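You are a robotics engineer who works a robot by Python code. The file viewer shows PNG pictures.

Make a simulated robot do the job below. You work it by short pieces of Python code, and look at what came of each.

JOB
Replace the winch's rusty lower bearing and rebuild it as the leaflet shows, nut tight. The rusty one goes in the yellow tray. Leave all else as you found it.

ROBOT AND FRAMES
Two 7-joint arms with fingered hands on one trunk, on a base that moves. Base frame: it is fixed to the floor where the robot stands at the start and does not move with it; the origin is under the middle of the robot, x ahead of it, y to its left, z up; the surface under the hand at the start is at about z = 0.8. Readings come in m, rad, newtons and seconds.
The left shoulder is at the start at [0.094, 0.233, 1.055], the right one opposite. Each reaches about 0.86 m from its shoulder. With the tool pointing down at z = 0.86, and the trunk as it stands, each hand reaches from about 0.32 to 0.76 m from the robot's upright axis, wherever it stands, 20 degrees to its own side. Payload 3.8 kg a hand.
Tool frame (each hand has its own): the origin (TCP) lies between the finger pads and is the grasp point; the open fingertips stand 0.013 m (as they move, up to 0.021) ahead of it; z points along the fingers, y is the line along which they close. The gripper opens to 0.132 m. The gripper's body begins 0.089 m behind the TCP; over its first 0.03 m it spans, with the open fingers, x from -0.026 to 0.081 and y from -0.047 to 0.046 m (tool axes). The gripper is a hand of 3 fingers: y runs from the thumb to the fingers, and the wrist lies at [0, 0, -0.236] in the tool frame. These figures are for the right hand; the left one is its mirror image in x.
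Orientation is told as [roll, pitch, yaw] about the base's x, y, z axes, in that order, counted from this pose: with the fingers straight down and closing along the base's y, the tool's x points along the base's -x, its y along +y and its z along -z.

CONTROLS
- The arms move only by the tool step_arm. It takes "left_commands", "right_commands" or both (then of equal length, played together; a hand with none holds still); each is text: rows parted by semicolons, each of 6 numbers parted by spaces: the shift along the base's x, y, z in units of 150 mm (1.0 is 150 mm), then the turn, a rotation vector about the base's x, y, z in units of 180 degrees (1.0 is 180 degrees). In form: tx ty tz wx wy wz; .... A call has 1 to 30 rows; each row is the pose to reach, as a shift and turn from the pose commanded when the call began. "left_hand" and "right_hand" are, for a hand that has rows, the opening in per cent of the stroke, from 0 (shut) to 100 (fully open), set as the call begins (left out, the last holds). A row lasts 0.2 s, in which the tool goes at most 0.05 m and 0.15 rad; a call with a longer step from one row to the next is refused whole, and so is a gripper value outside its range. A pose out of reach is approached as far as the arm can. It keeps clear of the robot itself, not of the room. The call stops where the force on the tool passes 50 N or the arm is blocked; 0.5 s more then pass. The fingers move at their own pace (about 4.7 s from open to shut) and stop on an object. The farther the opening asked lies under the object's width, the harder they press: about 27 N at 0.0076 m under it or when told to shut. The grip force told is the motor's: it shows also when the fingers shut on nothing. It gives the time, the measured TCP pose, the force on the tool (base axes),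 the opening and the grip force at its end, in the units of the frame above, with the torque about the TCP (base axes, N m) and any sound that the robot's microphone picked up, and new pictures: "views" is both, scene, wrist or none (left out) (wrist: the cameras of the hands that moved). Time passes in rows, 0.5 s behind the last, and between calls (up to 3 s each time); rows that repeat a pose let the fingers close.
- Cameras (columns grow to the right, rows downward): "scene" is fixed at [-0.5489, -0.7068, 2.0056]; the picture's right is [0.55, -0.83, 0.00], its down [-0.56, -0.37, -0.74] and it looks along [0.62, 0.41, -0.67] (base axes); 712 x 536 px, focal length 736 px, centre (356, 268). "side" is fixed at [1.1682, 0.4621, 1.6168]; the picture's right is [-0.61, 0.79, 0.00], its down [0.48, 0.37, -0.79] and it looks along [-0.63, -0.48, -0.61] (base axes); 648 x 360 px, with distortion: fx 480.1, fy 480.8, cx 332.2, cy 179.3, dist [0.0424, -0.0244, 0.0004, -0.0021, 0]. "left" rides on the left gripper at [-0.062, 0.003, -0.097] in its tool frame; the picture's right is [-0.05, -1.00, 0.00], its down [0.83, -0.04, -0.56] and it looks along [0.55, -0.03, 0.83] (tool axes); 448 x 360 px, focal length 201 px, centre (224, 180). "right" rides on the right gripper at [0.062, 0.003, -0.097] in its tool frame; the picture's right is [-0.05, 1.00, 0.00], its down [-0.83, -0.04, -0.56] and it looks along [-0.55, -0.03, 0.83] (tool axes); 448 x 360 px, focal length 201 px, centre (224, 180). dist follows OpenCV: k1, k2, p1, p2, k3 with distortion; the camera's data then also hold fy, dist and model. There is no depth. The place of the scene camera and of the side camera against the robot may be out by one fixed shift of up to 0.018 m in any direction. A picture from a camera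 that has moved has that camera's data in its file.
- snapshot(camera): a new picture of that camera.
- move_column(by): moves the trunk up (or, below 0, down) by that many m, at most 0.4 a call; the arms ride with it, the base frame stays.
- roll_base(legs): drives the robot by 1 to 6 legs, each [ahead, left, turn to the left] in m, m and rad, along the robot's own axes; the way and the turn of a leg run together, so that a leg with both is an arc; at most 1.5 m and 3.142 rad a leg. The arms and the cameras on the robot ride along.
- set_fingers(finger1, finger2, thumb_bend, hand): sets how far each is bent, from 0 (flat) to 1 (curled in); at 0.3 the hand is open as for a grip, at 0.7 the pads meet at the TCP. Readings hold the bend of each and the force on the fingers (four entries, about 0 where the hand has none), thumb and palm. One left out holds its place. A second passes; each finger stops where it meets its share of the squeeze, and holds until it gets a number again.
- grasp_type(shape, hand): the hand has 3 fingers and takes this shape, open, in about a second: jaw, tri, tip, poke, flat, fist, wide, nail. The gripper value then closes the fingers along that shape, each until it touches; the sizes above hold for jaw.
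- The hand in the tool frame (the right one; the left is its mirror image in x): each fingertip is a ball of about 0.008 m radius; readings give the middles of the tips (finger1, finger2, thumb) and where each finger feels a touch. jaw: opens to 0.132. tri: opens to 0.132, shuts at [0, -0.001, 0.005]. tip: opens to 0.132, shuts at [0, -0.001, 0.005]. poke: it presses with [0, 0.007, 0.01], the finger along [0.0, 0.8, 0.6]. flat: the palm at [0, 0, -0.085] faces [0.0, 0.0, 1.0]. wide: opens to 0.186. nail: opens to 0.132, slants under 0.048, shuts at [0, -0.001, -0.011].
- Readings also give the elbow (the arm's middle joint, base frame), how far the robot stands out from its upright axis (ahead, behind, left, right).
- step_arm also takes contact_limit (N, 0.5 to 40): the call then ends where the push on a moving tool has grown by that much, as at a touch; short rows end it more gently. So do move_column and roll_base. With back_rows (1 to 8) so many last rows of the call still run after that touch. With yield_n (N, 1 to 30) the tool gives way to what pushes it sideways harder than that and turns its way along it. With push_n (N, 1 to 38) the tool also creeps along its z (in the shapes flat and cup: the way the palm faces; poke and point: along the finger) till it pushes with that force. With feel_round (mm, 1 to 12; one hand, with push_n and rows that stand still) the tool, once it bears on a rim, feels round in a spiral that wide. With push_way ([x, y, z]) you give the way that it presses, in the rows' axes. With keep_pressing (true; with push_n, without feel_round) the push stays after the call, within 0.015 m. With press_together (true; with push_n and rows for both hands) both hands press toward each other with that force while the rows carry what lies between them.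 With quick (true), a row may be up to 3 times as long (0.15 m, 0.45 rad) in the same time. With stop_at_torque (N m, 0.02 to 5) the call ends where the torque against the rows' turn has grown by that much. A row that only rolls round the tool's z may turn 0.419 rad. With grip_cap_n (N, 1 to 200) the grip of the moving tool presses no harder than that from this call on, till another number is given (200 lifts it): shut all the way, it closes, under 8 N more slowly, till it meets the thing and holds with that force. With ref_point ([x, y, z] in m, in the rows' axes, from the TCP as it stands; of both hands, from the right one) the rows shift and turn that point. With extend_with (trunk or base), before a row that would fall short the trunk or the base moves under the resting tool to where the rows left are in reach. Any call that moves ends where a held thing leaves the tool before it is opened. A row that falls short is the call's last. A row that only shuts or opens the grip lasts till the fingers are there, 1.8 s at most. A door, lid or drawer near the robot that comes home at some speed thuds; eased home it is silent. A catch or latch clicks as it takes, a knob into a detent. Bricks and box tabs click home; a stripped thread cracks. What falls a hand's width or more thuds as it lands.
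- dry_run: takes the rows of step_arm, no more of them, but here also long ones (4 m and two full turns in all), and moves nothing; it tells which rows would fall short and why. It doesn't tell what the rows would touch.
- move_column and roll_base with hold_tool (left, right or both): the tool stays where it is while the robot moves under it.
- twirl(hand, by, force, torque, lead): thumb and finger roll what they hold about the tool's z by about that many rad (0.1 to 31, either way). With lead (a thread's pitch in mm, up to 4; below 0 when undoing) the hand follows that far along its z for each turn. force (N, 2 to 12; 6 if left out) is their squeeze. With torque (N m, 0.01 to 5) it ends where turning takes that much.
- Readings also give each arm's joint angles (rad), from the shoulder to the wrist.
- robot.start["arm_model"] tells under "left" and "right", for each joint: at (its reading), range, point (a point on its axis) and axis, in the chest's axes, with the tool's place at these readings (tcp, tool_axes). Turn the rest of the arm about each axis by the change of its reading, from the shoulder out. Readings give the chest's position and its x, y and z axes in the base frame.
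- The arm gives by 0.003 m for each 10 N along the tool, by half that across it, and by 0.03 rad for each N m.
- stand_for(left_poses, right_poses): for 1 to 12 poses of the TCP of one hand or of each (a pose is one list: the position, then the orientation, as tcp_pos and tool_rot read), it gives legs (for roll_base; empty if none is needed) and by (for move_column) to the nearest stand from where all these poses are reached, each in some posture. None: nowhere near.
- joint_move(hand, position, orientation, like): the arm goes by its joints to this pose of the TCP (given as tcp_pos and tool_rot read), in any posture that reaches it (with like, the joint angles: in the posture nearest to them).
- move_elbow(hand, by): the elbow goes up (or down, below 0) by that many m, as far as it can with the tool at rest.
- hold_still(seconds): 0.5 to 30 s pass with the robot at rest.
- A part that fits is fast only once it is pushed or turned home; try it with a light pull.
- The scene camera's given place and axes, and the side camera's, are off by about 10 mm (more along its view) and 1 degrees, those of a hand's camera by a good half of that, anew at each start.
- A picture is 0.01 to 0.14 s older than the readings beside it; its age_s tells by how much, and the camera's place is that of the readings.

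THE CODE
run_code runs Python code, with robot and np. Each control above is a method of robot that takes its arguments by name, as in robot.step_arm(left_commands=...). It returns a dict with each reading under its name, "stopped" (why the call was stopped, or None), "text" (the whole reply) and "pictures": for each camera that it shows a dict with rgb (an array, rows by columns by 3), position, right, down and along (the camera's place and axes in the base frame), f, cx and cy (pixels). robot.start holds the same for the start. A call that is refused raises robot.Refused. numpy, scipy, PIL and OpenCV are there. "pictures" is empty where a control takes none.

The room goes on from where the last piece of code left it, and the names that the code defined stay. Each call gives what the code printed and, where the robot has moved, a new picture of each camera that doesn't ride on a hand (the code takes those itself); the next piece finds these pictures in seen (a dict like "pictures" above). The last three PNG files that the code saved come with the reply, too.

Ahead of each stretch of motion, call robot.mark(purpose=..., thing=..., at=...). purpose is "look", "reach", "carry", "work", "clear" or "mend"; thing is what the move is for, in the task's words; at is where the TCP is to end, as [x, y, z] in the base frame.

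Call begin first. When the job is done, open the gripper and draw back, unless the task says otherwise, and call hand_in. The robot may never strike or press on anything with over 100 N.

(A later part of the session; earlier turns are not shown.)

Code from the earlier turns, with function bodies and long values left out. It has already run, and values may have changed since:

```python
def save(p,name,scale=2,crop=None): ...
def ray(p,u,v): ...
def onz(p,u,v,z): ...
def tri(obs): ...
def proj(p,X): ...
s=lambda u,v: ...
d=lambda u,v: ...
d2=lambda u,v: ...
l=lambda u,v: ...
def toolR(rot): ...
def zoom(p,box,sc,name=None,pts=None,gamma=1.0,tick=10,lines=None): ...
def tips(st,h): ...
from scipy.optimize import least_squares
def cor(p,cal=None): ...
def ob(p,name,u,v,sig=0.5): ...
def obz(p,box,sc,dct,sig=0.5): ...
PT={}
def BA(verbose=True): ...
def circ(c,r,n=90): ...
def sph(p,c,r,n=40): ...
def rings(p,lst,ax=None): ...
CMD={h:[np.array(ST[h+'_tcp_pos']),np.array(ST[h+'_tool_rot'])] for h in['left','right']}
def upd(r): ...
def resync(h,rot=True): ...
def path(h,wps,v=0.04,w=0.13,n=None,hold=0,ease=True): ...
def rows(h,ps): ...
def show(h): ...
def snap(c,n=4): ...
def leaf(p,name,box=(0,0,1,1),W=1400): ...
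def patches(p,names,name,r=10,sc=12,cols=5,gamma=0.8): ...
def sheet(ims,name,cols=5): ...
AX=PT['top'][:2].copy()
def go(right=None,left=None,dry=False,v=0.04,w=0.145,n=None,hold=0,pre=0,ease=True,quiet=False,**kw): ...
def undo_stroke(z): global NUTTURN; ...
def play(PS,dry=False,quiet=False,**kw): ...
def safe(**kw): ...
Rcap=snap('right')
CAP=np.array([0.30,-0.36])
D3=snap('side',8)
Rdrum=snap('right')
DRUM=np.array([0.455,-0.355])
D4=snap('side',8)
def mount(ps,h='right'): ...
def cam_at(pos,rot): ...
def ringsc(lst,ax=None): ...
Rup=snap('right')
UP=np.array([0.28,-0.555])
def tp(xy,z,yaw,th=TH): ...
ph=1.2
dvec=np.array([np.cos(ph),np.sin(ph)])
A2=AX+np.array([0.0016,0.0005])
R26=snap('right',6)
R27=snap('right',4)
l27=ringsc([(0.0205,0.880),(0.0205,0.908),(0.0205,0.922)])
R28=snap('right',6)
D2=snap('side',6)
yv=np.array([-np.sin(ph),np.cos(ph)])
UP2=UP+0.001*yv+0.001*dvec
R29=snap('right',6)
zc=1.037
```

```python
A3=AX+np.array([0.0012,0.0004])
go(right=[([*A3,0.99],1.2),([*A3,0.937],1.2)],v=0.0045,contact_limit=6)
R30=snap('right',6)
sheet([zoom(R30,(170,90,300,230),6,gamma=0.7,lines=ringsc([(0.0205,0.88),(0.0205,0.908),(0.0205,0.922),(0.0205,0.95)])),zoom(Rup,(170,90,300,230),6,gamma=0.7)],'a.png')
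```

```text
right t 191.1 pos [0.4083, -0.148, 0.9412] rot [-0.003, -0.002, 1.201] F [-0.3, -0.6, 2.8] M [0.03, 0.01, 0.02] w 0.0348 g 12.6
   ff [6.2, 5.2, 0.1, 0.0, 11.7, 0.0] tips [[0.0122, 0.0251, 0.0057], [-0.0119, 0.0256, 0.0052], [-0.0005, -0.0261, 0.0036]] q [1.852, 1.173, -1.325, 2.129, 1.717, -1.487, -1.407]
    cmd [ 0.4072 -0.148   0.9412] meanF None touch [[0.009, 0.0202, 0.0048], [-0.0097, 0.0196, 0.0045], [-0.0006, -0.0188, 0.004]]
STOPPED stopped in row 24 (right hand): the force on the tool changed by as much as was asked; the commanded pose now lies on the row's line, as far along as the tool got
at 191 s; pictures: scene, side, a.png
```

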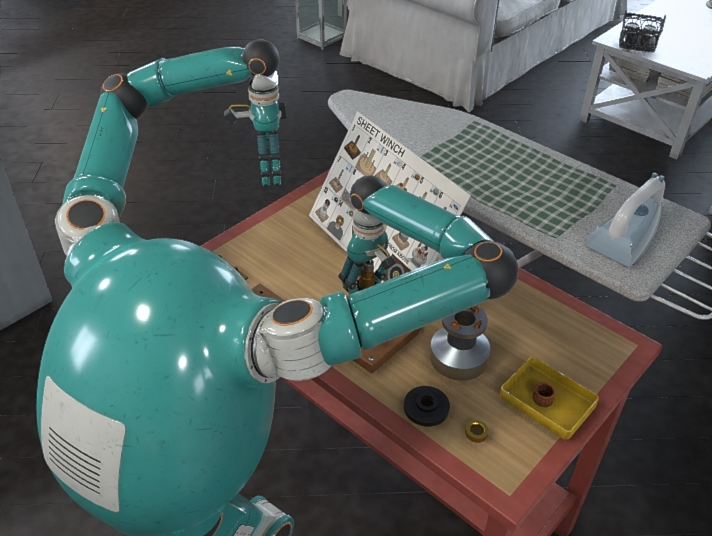

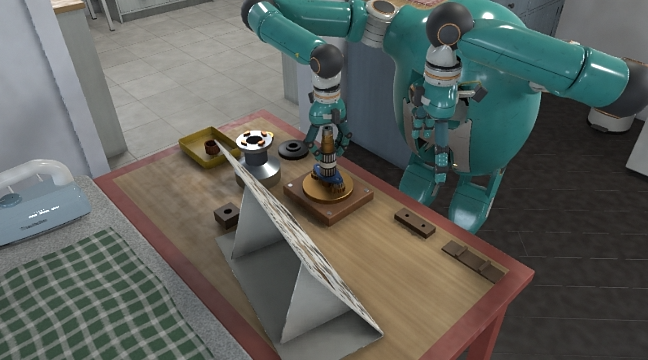

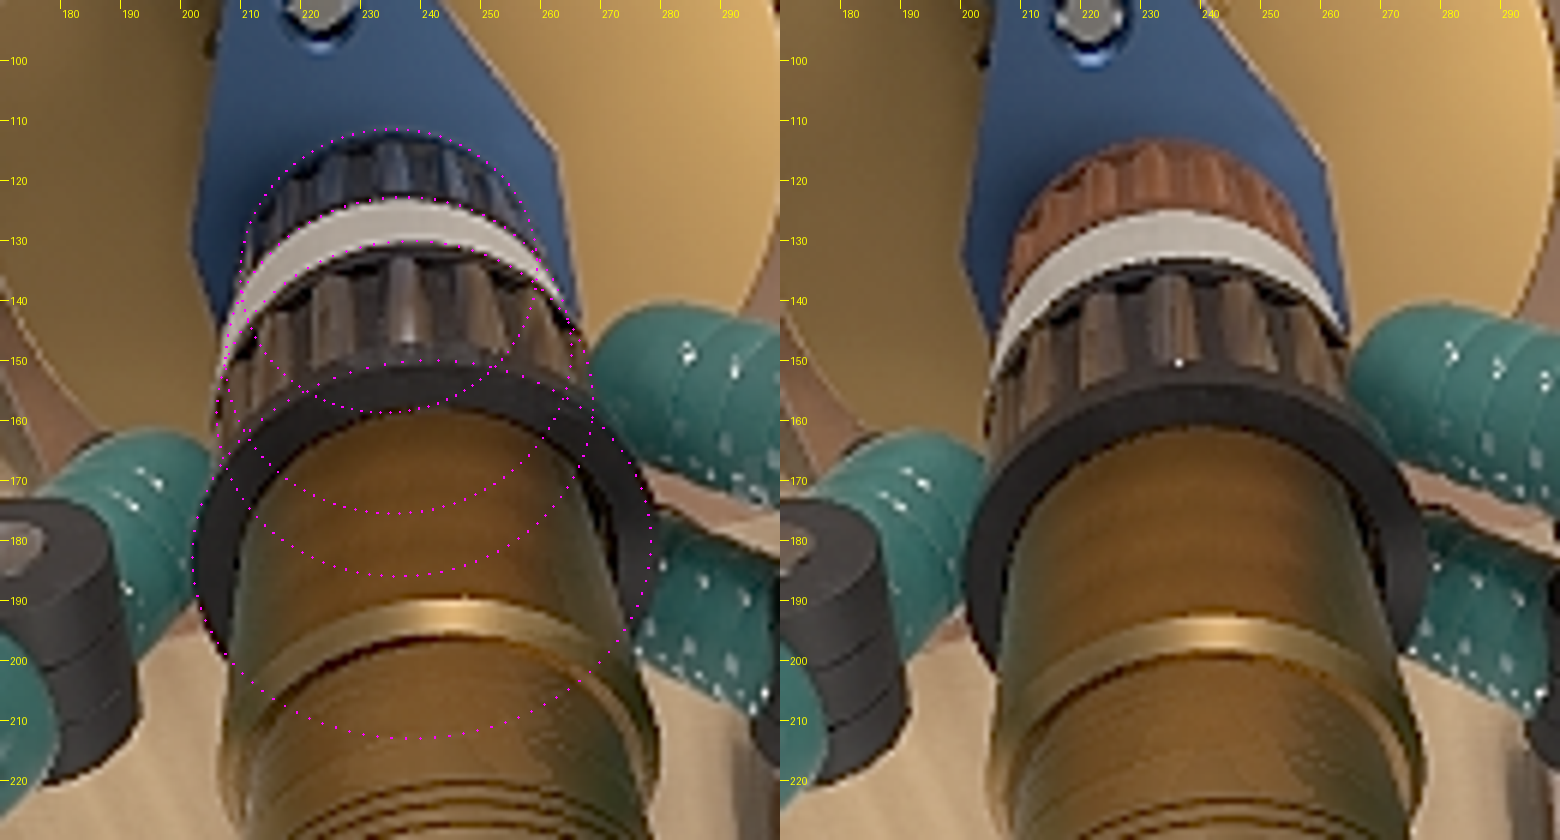

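```python
robot.mark(purpose='clear',thing='upper bearing',at=[*AX,1.03])
go(right=[(None,None)],right_hand=42,quiet=True)
robot.mark(purpose='reach',thing='drum',at=[*DRUM,0.921])
safe(right=[([*A3,0.985],1.2),([*(A3-0.04*dvec),1.03],1.2),([0.44,-0.31,1.01],1.2),([*DRUM,0.975],1.2),([*DRUM,0.948],1.2)],v=0.035,right_hand=81)
R31=snap('right',6)
dm=[(0.045,0.9245),(0.0212,0.9245),(0.062,0.8415)]
zoom(R31,(140,30,340,240),5,'a.png',gamma=0.8,lines=ringsc(dm,DRUM),tick=20)
D2=snap('side',6);sheet([zoom(D2,(297,120,357,210),9,gamma=.7),zoom(D4,(297,120,357,210),9,gamma=.7)],'b.png')
```

```text
11 every row is in reach
right t 195.1 pos [0.4568, -0.3543, 0.9461] rot [-0.003, -0.002, 1.201] F [0.3, 1.0, 0.7] M [0.01, -0.01, -0.02] w 0.1059 g 0.0
   ff [0.1, 0.1, 0.0, 0.1, 0.1, 0.1] tips [[0.0122, 0.0614, 0.0047], [-0.0123, 0.061, 0.006], [-0.0008, -0.0642, 0.0042]] q [1.705, 1.607, -1.326, 1.902, 1.761, -1.461, -2.089]
    cmd [ 0.455 -0.355  0.948] meanF None touch None
at 195 s; pictures: scene, side, a.png, b.png
```

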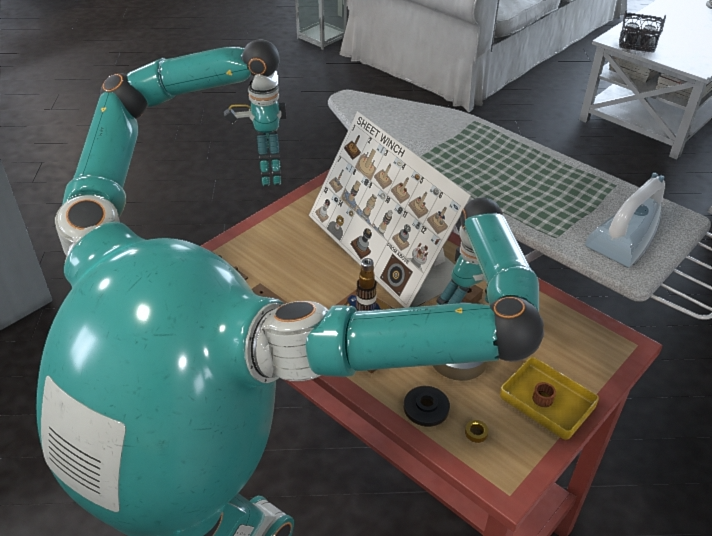

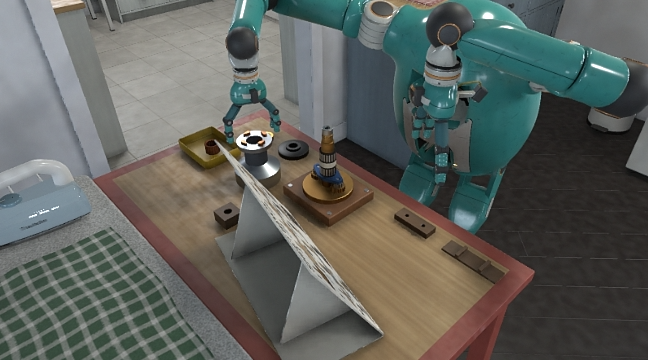

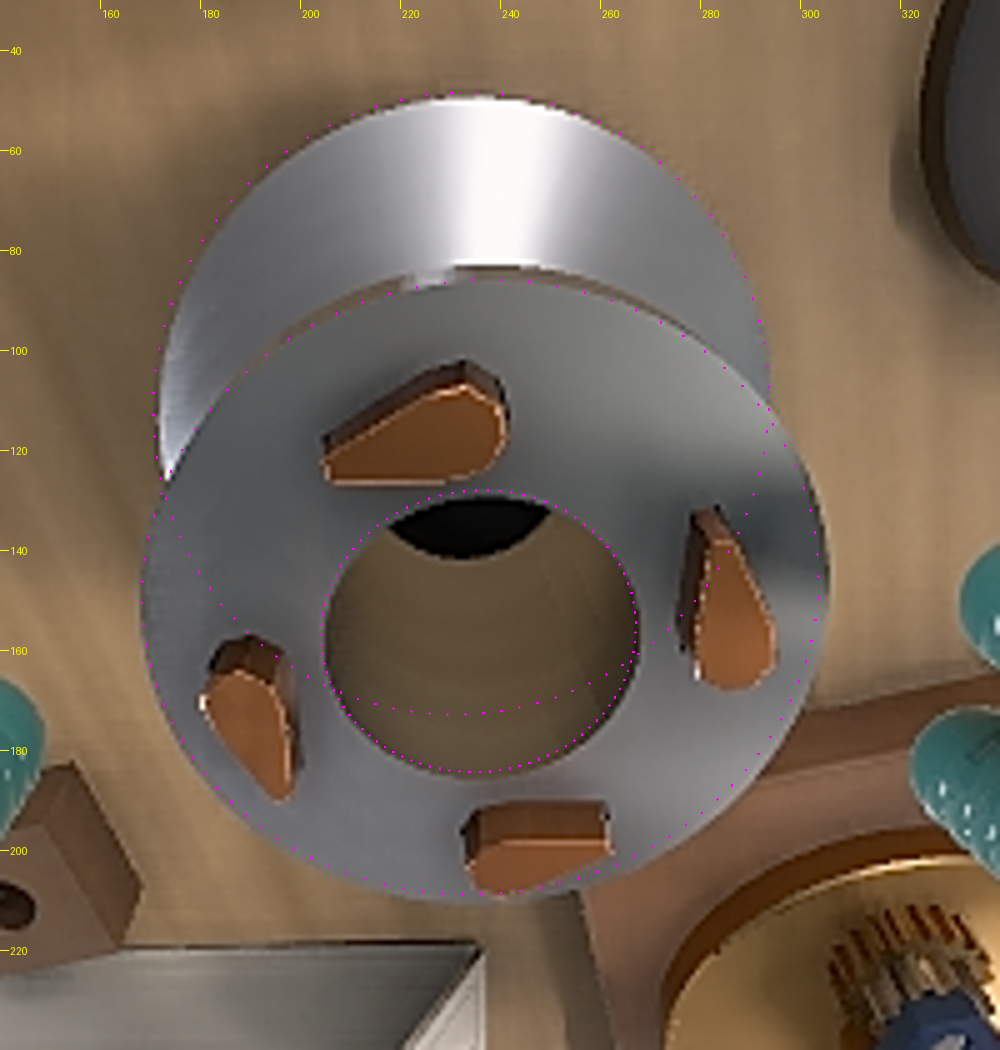

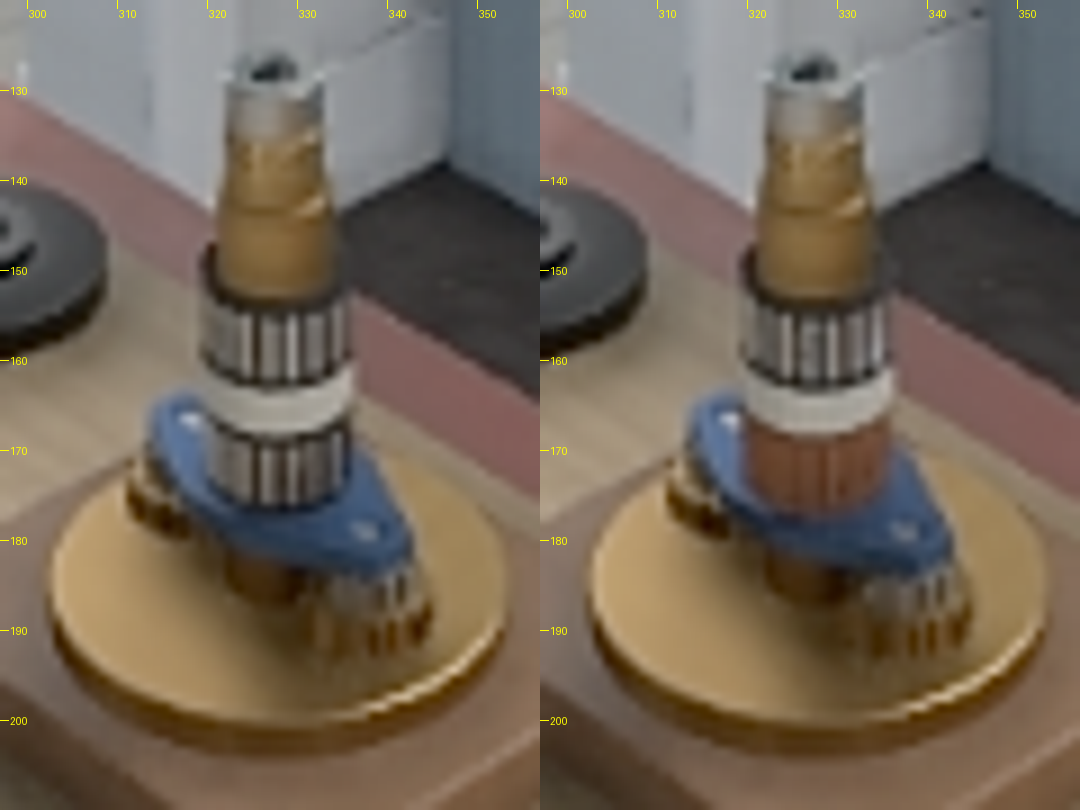

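```python
go(right=[([*(DRUM+0.0003*dvec),0.9225],1.2)],v=0.012,right_hand=76,quiet=True)
go(right=[(None,None)],right_hand=0,grip_cap_n=200,hold=2)
robot.mark(purpose='carry',thing='drum',at=[*AX,0.963])
A4=AX+np.array([0.0005,0.0002])
safe(right=[([*DRUM,0.94],1.2),([*DRUM,1.02],1.2),([0.452,-0.345,1.09],1.2),([0.435,-0.27,1.157],1.2),([*A4,1.157],1.2)],v=0.025)
R32=snap('right',4);l32=ringsc([(0.045,1.157+.003),(0.0212,1.157+.003),(0.062,1.157-0.08)])
safe(right=[([*A4,1.04],1.2)],v=0.013,hold=2)
R33=snap('right',6);zc=1.04
sheet([zoom(R32,(140,30,340,250),3.7,gamma=0.8,lines=l32,tick=20),zoom(R33,(140,30,340,250),3.7,gamma=0.6,lines=ringsc([(0.045,zc+.003),(0.0212,zc+.003),(0.062,zc-0.08),(0.013,1.01)]),tick=20)],'a.png')
```

```text
right t 197.9 pos [0.4555, -0.3558, 0.9205] rot [-0.001, 0.0, 1.199] F [-2.5, 0.9, -0.1] M [0.0, 0.06, -0.05] w 0.0815 g 27.1
   ff [12.4, 14.1, 0.0, 0.0, 24.2, 0.0] tips [[0.0119, 0.0482, 0.0054], [-0.0118, 0.05, 0.0051], [-0.0001, -0.0511, 0.0038]] q [1.658, 1.593, -1.342, 1.909, 1.728, -1.408, -2.079]
    cmd [ 0.4551 -0.3547  0.9225] meanF [-0.9, 0.48, -0.08] touch [[0.0093, 0.0438, 0.005], [-0.0093, 0.0447, 0.0048], [0.0004, -0.0464, 0.0022]]
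17 every row is in reach
right t 201.8 pos [0.4084, -0.1483, 1.1535] rot [-0.003, 0.0, 1.199] F [-0.1, 0.4, -8.3] M [-0.02, 0.0, 0.02] w 0.0811 g 26.7
   ff [12.7, 13.9, 0.1, 0.1, 26.2, 0.1] tips [[0.0116, 0.0482, 0.0055], [-0.0114, 0.0484, 0.0047], [0.0003, -0.0516, 0.0039]] q [2.269, 1.182, -1.218, 1.826, 2.117, -1.836, -1.52]
    cmd [ 0.4065 -0.1482  1.157 ] meanF None touch [[0.0101, 0.0447, 0.0056], [-0.0104, 0.0434, 0.0051], [-0.0001, -0.0459, 0.002]]
12 every row is in reach
right t 204.4 pos [0.4071, -0.147, 1.0379] rot [-0.003, 0.0, 1.201] F [0.1, 0.1, -9.8] M [0.0, 0.02, -0.02] w 0.0811 g 27.2
   ff [12.7, 14.0, 0.0, 0.0, 26.2, 0.1] tips [[0.0116, 0.0482, 0.0055], [-0.0114, 0.0484, 0.0047], [0.0003, -0.0516, 0.0039]] q [2.08, 1.213, -1.3, 2.051, 1.946, -1.607, -1.459]
    cmd [ 0.4065 -0.1482  1.04  ] meanF [0.17, 0.17, -9.41] touch [[0.0102, 0.0441, 0.0064], [-0.0097, 0.0434, 0.005], [0.0, -0.0459, 0.0019]]
at 204 s; pictures: scene, side, a.png
```

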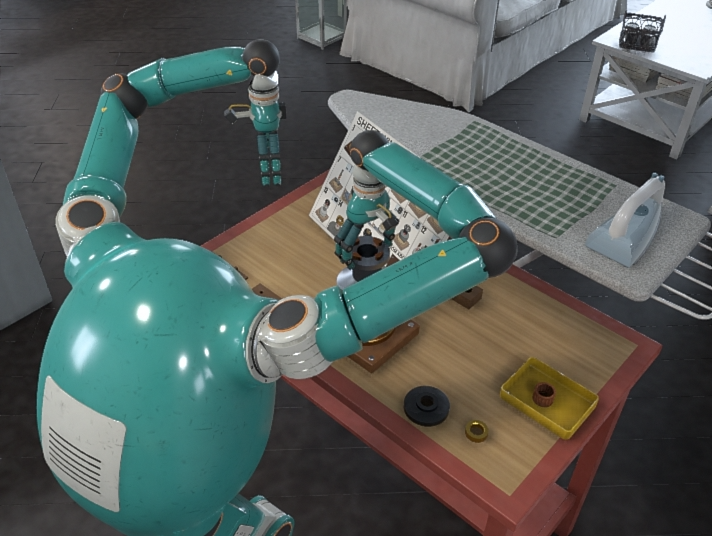

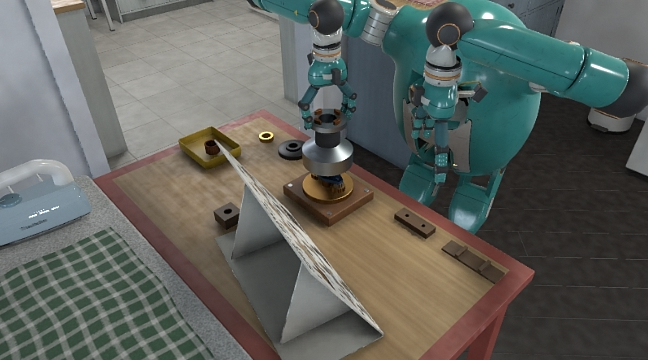

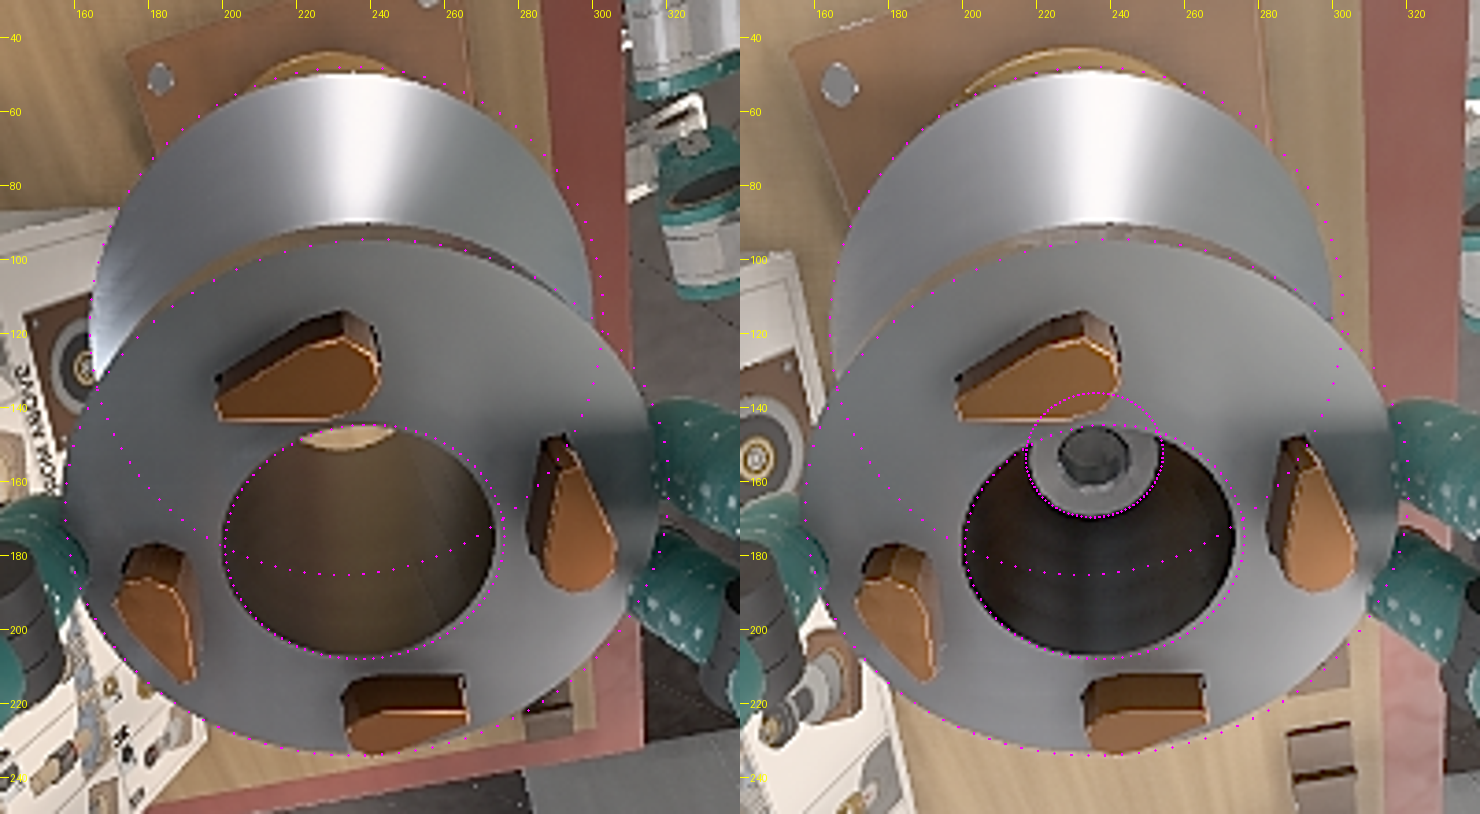

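```python
CMD['right'][0][2]-=0.0012
A5=A4+0.0008*yv
go(right=[([*A5,1.034],1.2),([*A5,0.958],1.2)],v=0.0035,contact_limit=10)
R34=snap('right',6)
sheet([zoom(R34,(140,30,340,280),3.7,gamma=0.7,tick=20),zoom(Rdrum,(140,30,340,280),3.7,gamma=0.7,tick=20)],'a.png')
D2=snap('side',6);sheet([zoom(D2,(292,120,362,210),9,gamma=.7),zoom(D3,(292,120,362,210),9,gamma=.7)],'b.png')
```

```text
right t 210.0 pos [0.4062, -0.149, 0.9662] rot [-0.001, 0.0, 1.201] F [0.1, 0.2, -5.9] M [0.01, 0.1, 0.0] w 0.081 g 26.6
   ff [13.0, 14.5, 0.1, 0.0, 26.5, 0.0] tips [[0.0116, 0.0482, 0.0055], [-0.0114, 0.0484, 0.0047], [0.0003, -0.0516, 0.0039]] q [1.939, 1.194, -1.354, 2.121, 1.791, -1.492, -1.422]
    cmd [ 0.4058 -0.1479  0.9662] meanF None touch [[0.0101, 0.044, 0.0057], [-0.01, 0.0437, 0.0044], [0.0004, -0.0457, 0.0019]]
STOPPED stopped in row 25 (right hand): the force on the tool changed by as much as was asked; the commanded pose now lies on the row's line, as far along as the tool got
at 210 s; pictures: scene, side, a.png, b.png
```

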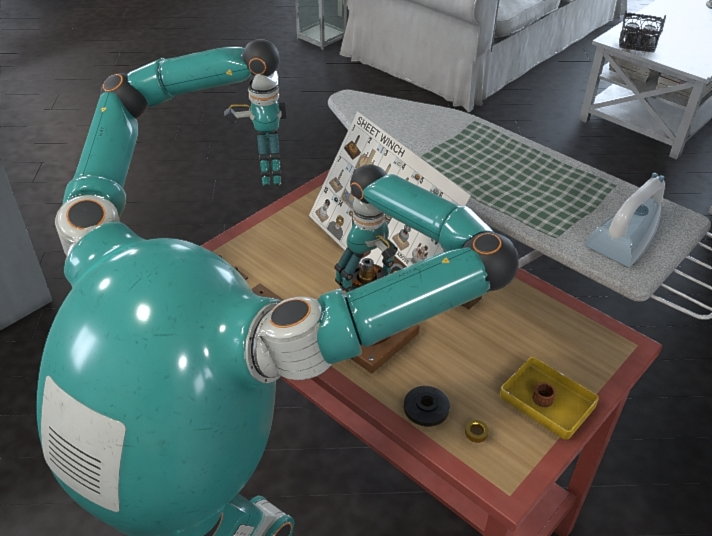

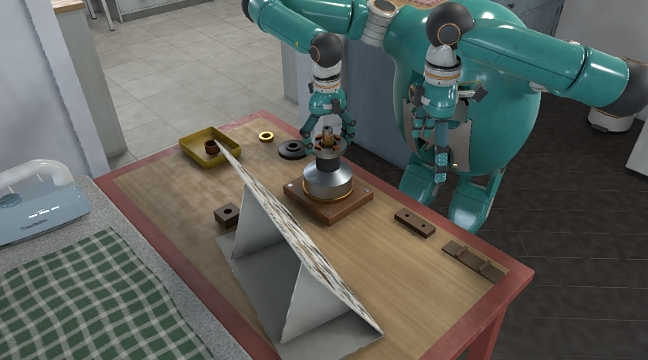

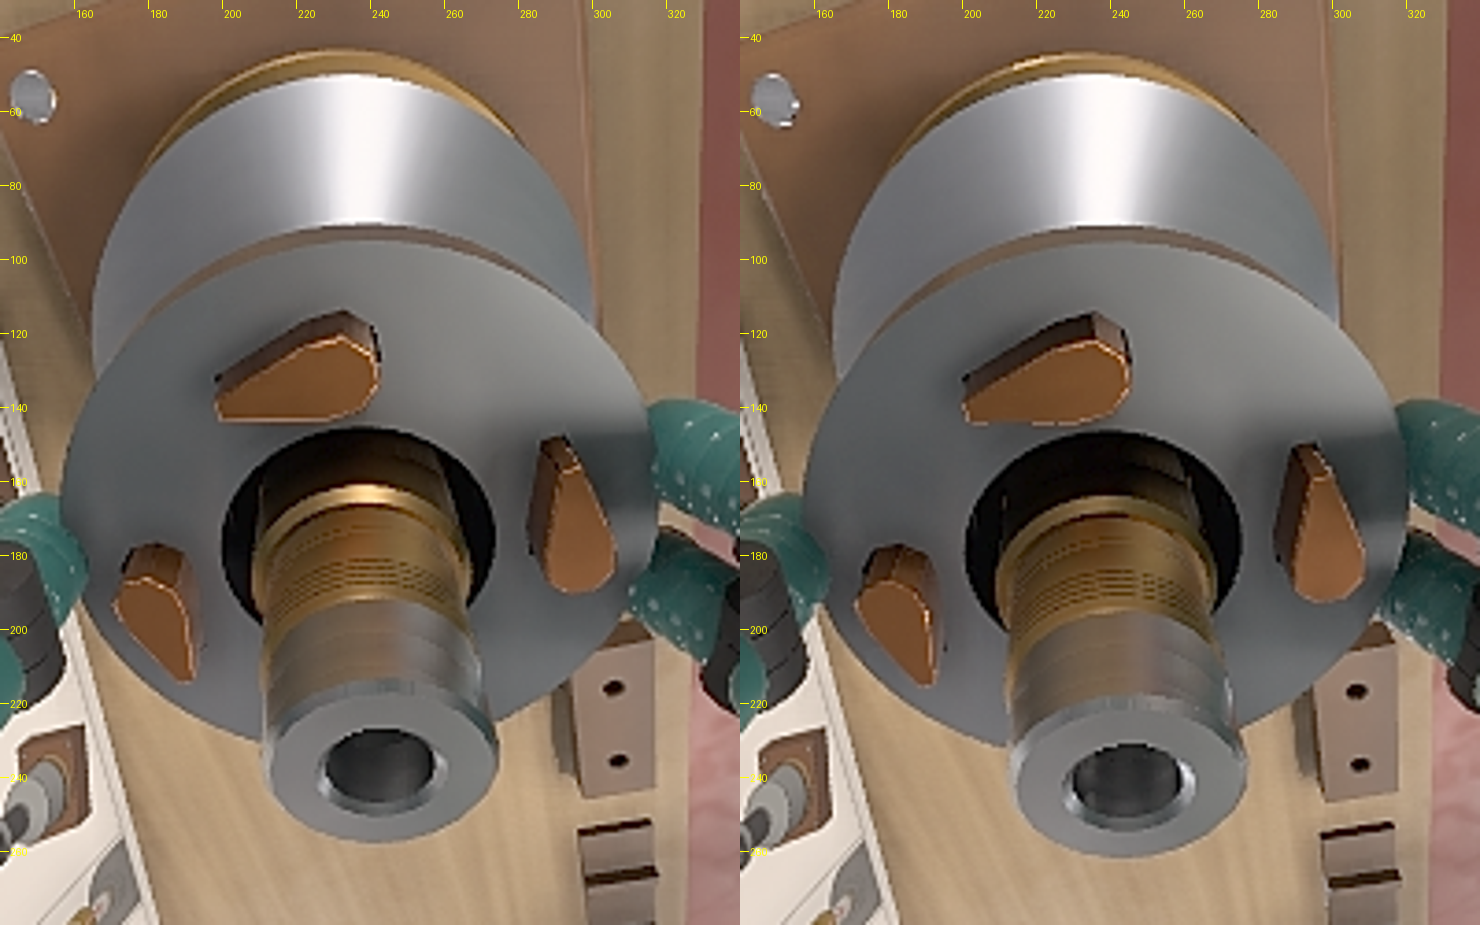

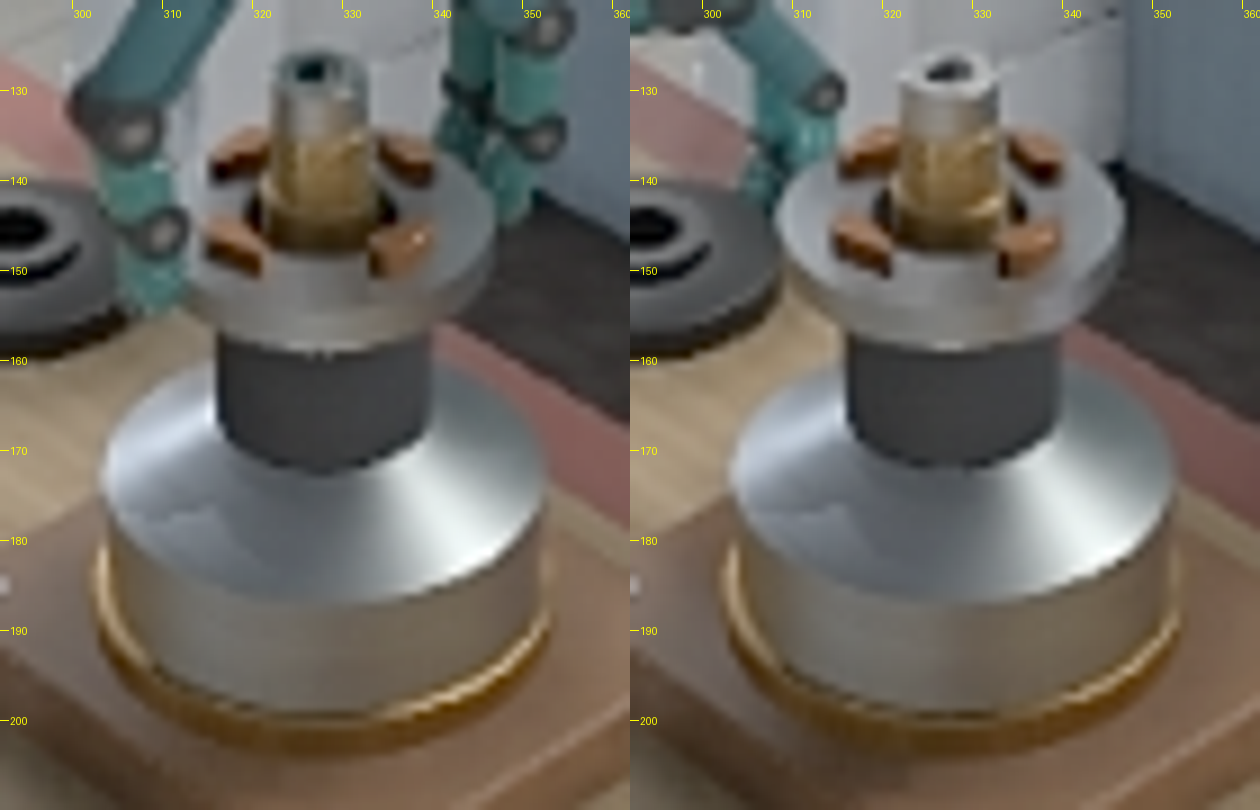

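```python
go(right=[([*A5,0.9632],1.2)],hold=2)
robot.mark(purpose='clear',thing='drum',at=[*AX,1.03])
go(right=[(None,None)],right_hand=80,quiet=True)
R35=snap('right',6);l35=ringsc([(0.045,0.967),(0.0212,0.967),(0.013,1.01)])
robot.mark(purpose='reach',thing='cap',at=[*CAP,0.8135])
safe(right=[([*A5,1.005],1.2),([*(A5-0.04*dvec),1.03],1.2),([0.33,-0.30,0.99],1.2),([*CAP,0.89],1.2),([*CAP,0.838],1.2)],v=0.035)
R36=snap('right',6)
sheet([zoom(R35,(140,30,340,280),3.7,gamma=0.7,tick=20,lines=l35),zoom(R36,(140,30,340,280),3.7,gamma=0.6,tick=20,lines=ringsc([(0.045,0.812),(0.045,0.80),(0.0215,0.82)],CAP))],'a.png')
D2=snap('side',8);sheet([zoom(D2,(292,120,362,210),9,gamma=.7),zoom(D3,(292,120,362,210),9,gamma=.7)],'b.png')
```

```text
right t 210.6 pos [0.4062, -0.149, 0.9658] rot [0.001, 0.0, 1.201] F [-0.6, -0.4, 0.3] M [-0.01, 0.09, 0.0] w 0.081 g 26.5
   ff [13.2, 14.5, 0.0, 0.0, 26.5, 0.1] tips [[0.0116, 0.0482, 0.0055], [-0.0114, 0.0484, 0.0047], [0.0003, -0.0516, 0.0039]] q [1.937, 1.194, -1.354, 2.121, 1.789, -1.492, -1.424]
    cmd [ 0.4058 -0.1479  0.9632] meanF [-0.54, -0.05, -1.06] touch [[0.0099, 0.0436, 0.0061], [-0.0096, 0.0443, 0.0046], [0.0002, -0.0462, 0.0025]]
13 every row is in reach
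right t 215.8 pos [0.2999, -0.36, 0.8362] rot [0.001, 0.0, 1.201] F [0.0, 0.2, 0.0] M [0.02, -0.01, -0.02] w 0.1053 g 0.0
   ff [0.1, 0.0, 0.0, 0.0, 0.0, 0.1] tips [[0.0119, 0.0603, 0.0055], [-0.0119, 0.0618, 0.0048], [-0.0006, -0.062, 0.0042]] q [1.457, 1.899, -1.532, 2.431, 1.449, -1.077, -1.868]
    cmd [ 0.3   -0.36   0.838] meanF None touch None
at 216 s; pictures: scene, side, a.png, b.png
```

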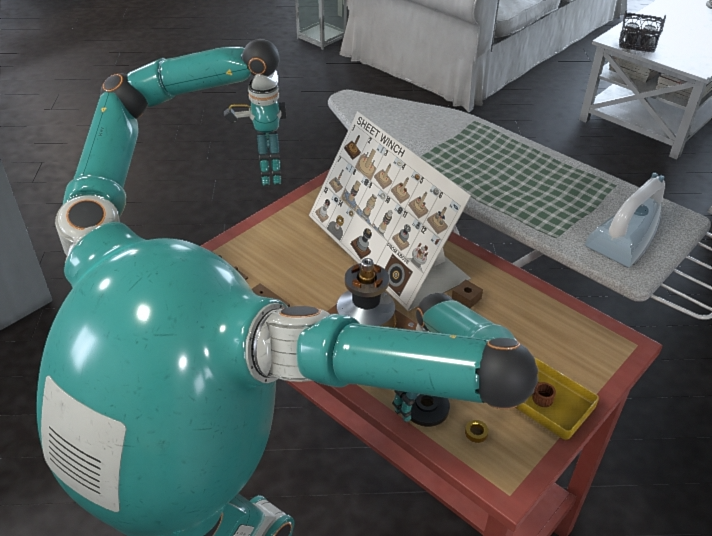

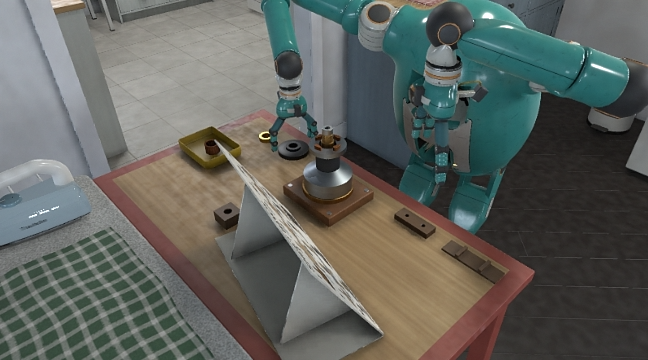

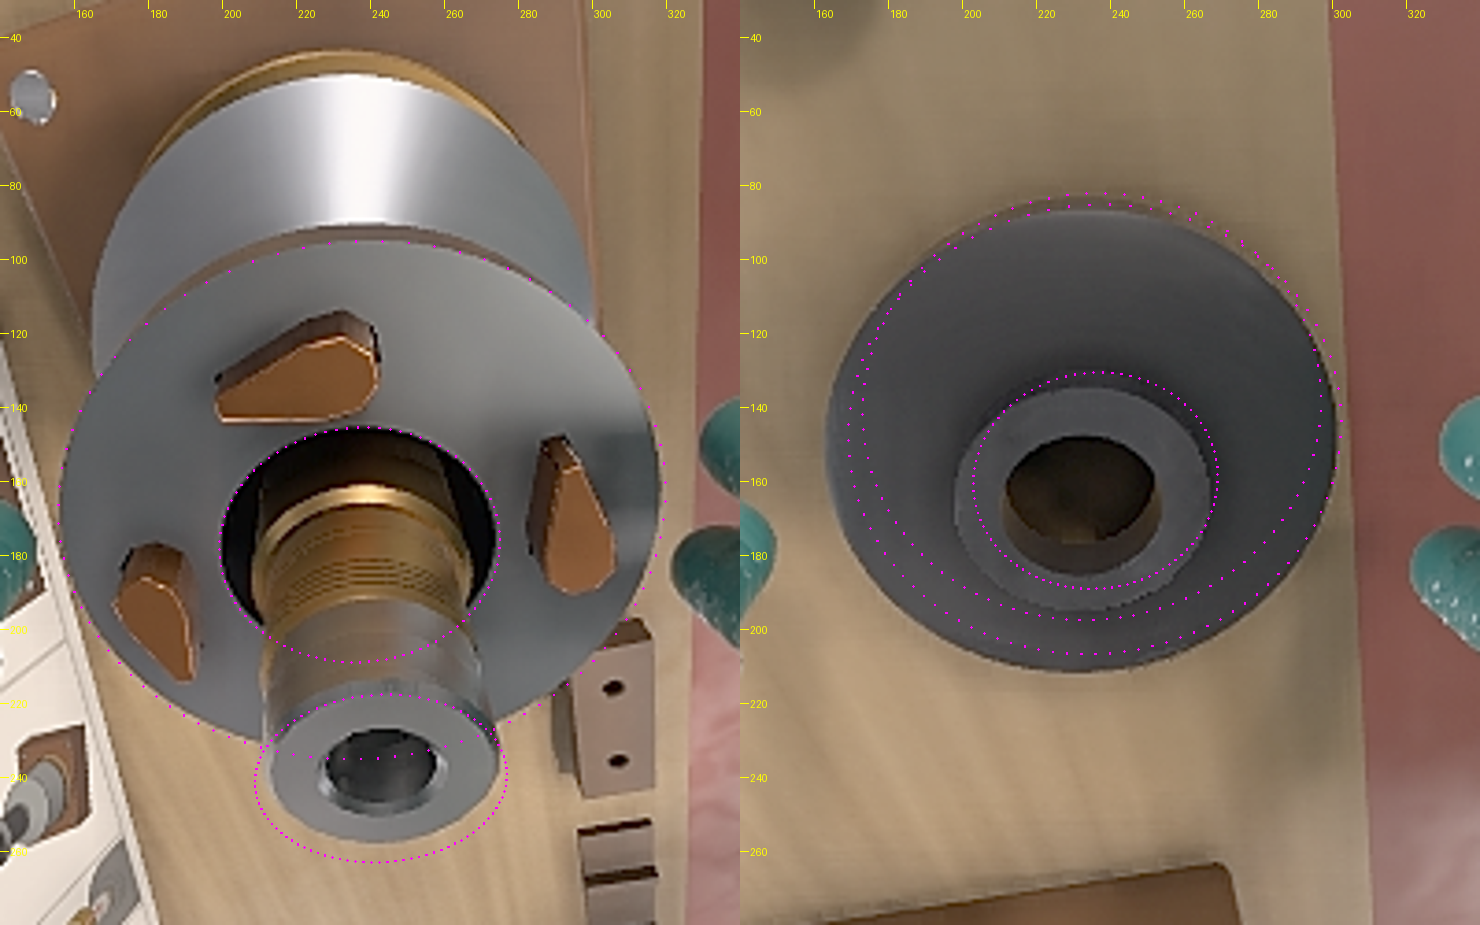

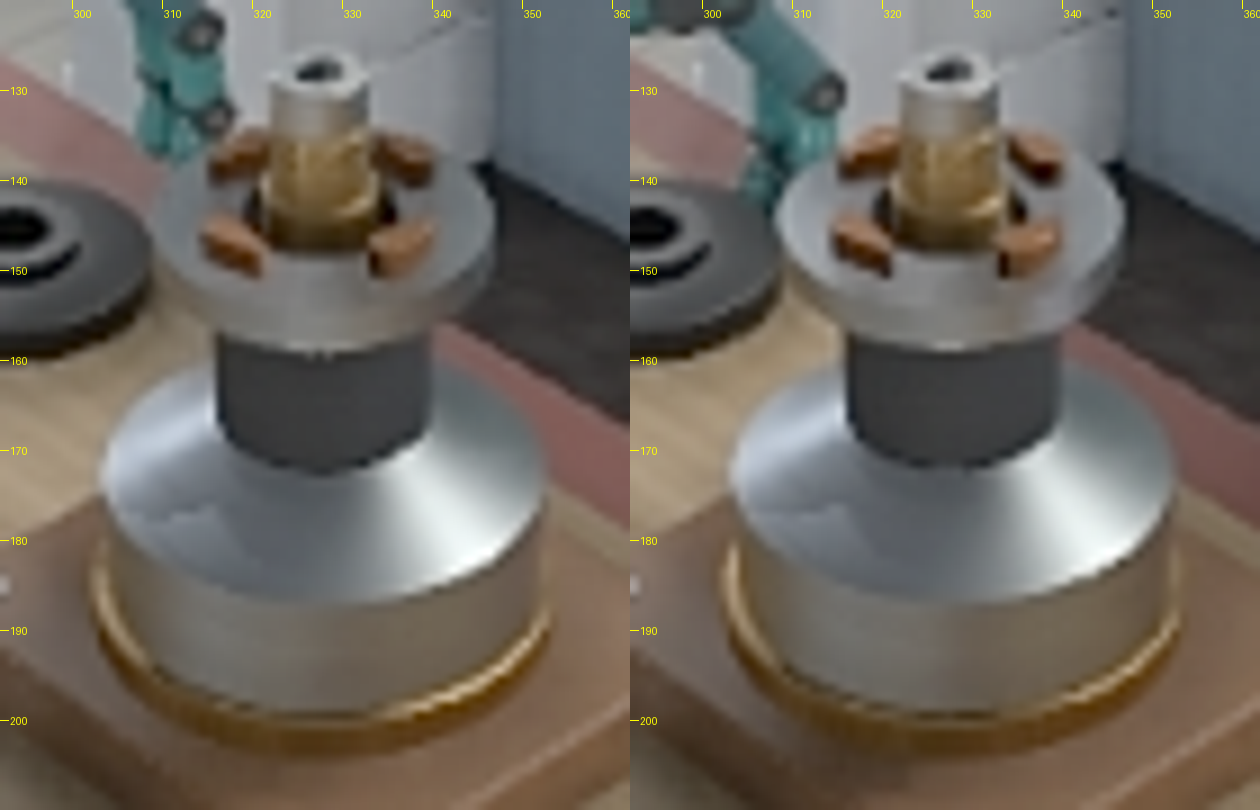

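```python
def fit_ext(ext,r,rot=(0,0,1.2)):
    c=cam_at([0,0,0],rot)
    def f(x):
        uv=proj(c,circ(x,r,720));e=np.array([uv[:,0].min(),uv[:,0].max(),uv[:,1].min(),uv[:,1].max()])
        return np.array([a-b for a,b in zip(e,ext) if b is not None])
    so=least_squares(f,[0,0,-0.01],x_scale=0.001);return so.x.round(4),so.fun.round(1)
a=fit_ext([156,316,95,233],0.045);b=fit_ext([163,301.5,86.5,211.8],0.045);print(a,b,b[0]-a[0])
sheet([zoom(Rcap,(150,80,330,240),4,gamma=0.5),zoom(R36,(150,80,330,240),4,gamma=0.5)],'a.png')
```

```text
(array([ 0.0012, -0.0004,  0.0011]), array([-0.2,  0.2,  0.2, -0.3])) (array([ 0.0023, -0.0013, -0.0199]), array([-0.1,  0.1,  0.1, -0.1])) [ 0.0011 -0.0009 -0.021 ]
at 216 s; pictures: a.png
```

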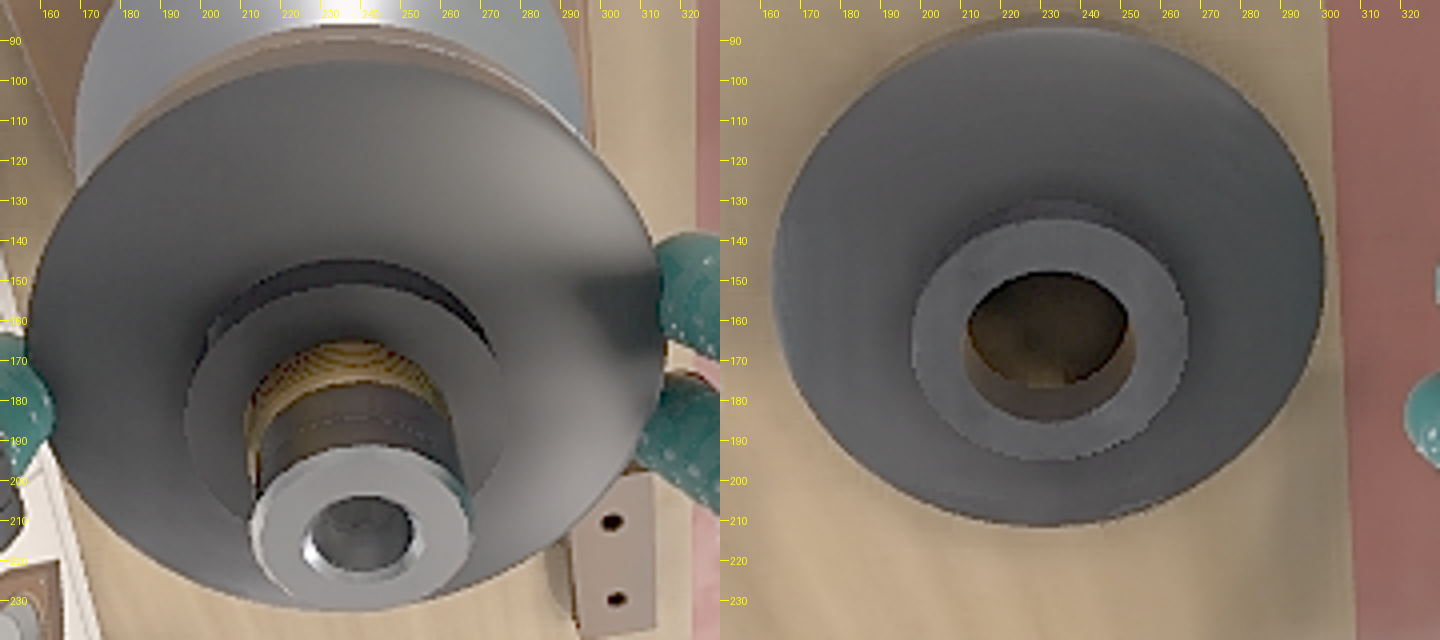

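```python
CMD['right'][0][2]-=0.0022
CAP2=CAP+np.array([0.0015,-0.0009])
go(right=[([*CAP2,0.8146],1.2)],v=0.008,right_hand=76,quiet=True)
go(right=[(None,None)],right_hand=0,grip_cap_n=14,hold=2)
robot.mark(purpose='carry',thing='cap',at=[*AX,0.98])
safe(right=[([*CAP2,0.87],1.2),([0.31,-0.34,0.96],1.2),([0.375,-0.235,1.048],1.2),([*AX,1.046],1.2),([*AX,1.029],1.2)],v=0.033)
R37=snap('right',6);zc=1.029
zoom(R37,(130,30,340,250),5,'a.png',gamma=0.5,tick=20,lines=ringsc([(0.045,zc+.001),(0.0135,zc+.007),(0.013,1.01),(0.045,0.967),(0.062,0.884)]),pts=proj(cam_at(*CMD['right']),PT['bFR']))
D2=snap('side',6);zoom(D2,(292,95,362,170),10,'b.png',gamma=.7)
```

```text
right t 218.6 pos [0.3019, -0.3603, 0.8162] rot [-0.001, 0.0, 1.201] F [0.6, -0.4, 1.0] M [-0.02, -0.04, -0.01] w 0.0828 g 14.3
   ff [6.1, 6.6, 0.0, 0.0, 12.4, 0.1] tips [[0.0118, 0.0477, 0.0048], [-0.0119, 0.0503, 0.005], [0.0, -0.0521, 0.0037]] q [1.414, 1.857, -1.553, 2.407, 1.384, -1.035, -1.84]
    cmd [ 0.3015 -0.3609  0.8146] meanF [-0.04, -0.01, 0.19] touch [[0.0094, 0.0422, 0.0047], [-0.0111, 0.0442, 0.004], [0.0, -0.0464, 0.0023]]
14 every row is in reach
right t 221.9 pos [0.407, -0.1475, 1.0286] rot [-0.001, 0.0, 1.201] F [0.0, -0.4, -0.4] M [-0.04, 0.01, -0.02] w 0.0829 g 13.3
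   ff [6.1, 6.5, 0.0, 0.0, 12.7, 0.0] tips [[0.0118, 0.0477, 0.0048], [-0.0119, 0.0503, 0.005], [0.0, -0.0521, 0.0037]] q [2.026, 1.204, -1.262, 2.059, 1.918, -1.618, -1.447]
    cmd [ 0.406  -0.1484  1.029 ] meanF None touch [[0.009, 0.0429, 0.0049], [-0.0105, 0.0436, 0.0044], [-0.0001, -0.0461, 0.003]]
at 222 s; pictures: scene, side, a.png, b.png
```

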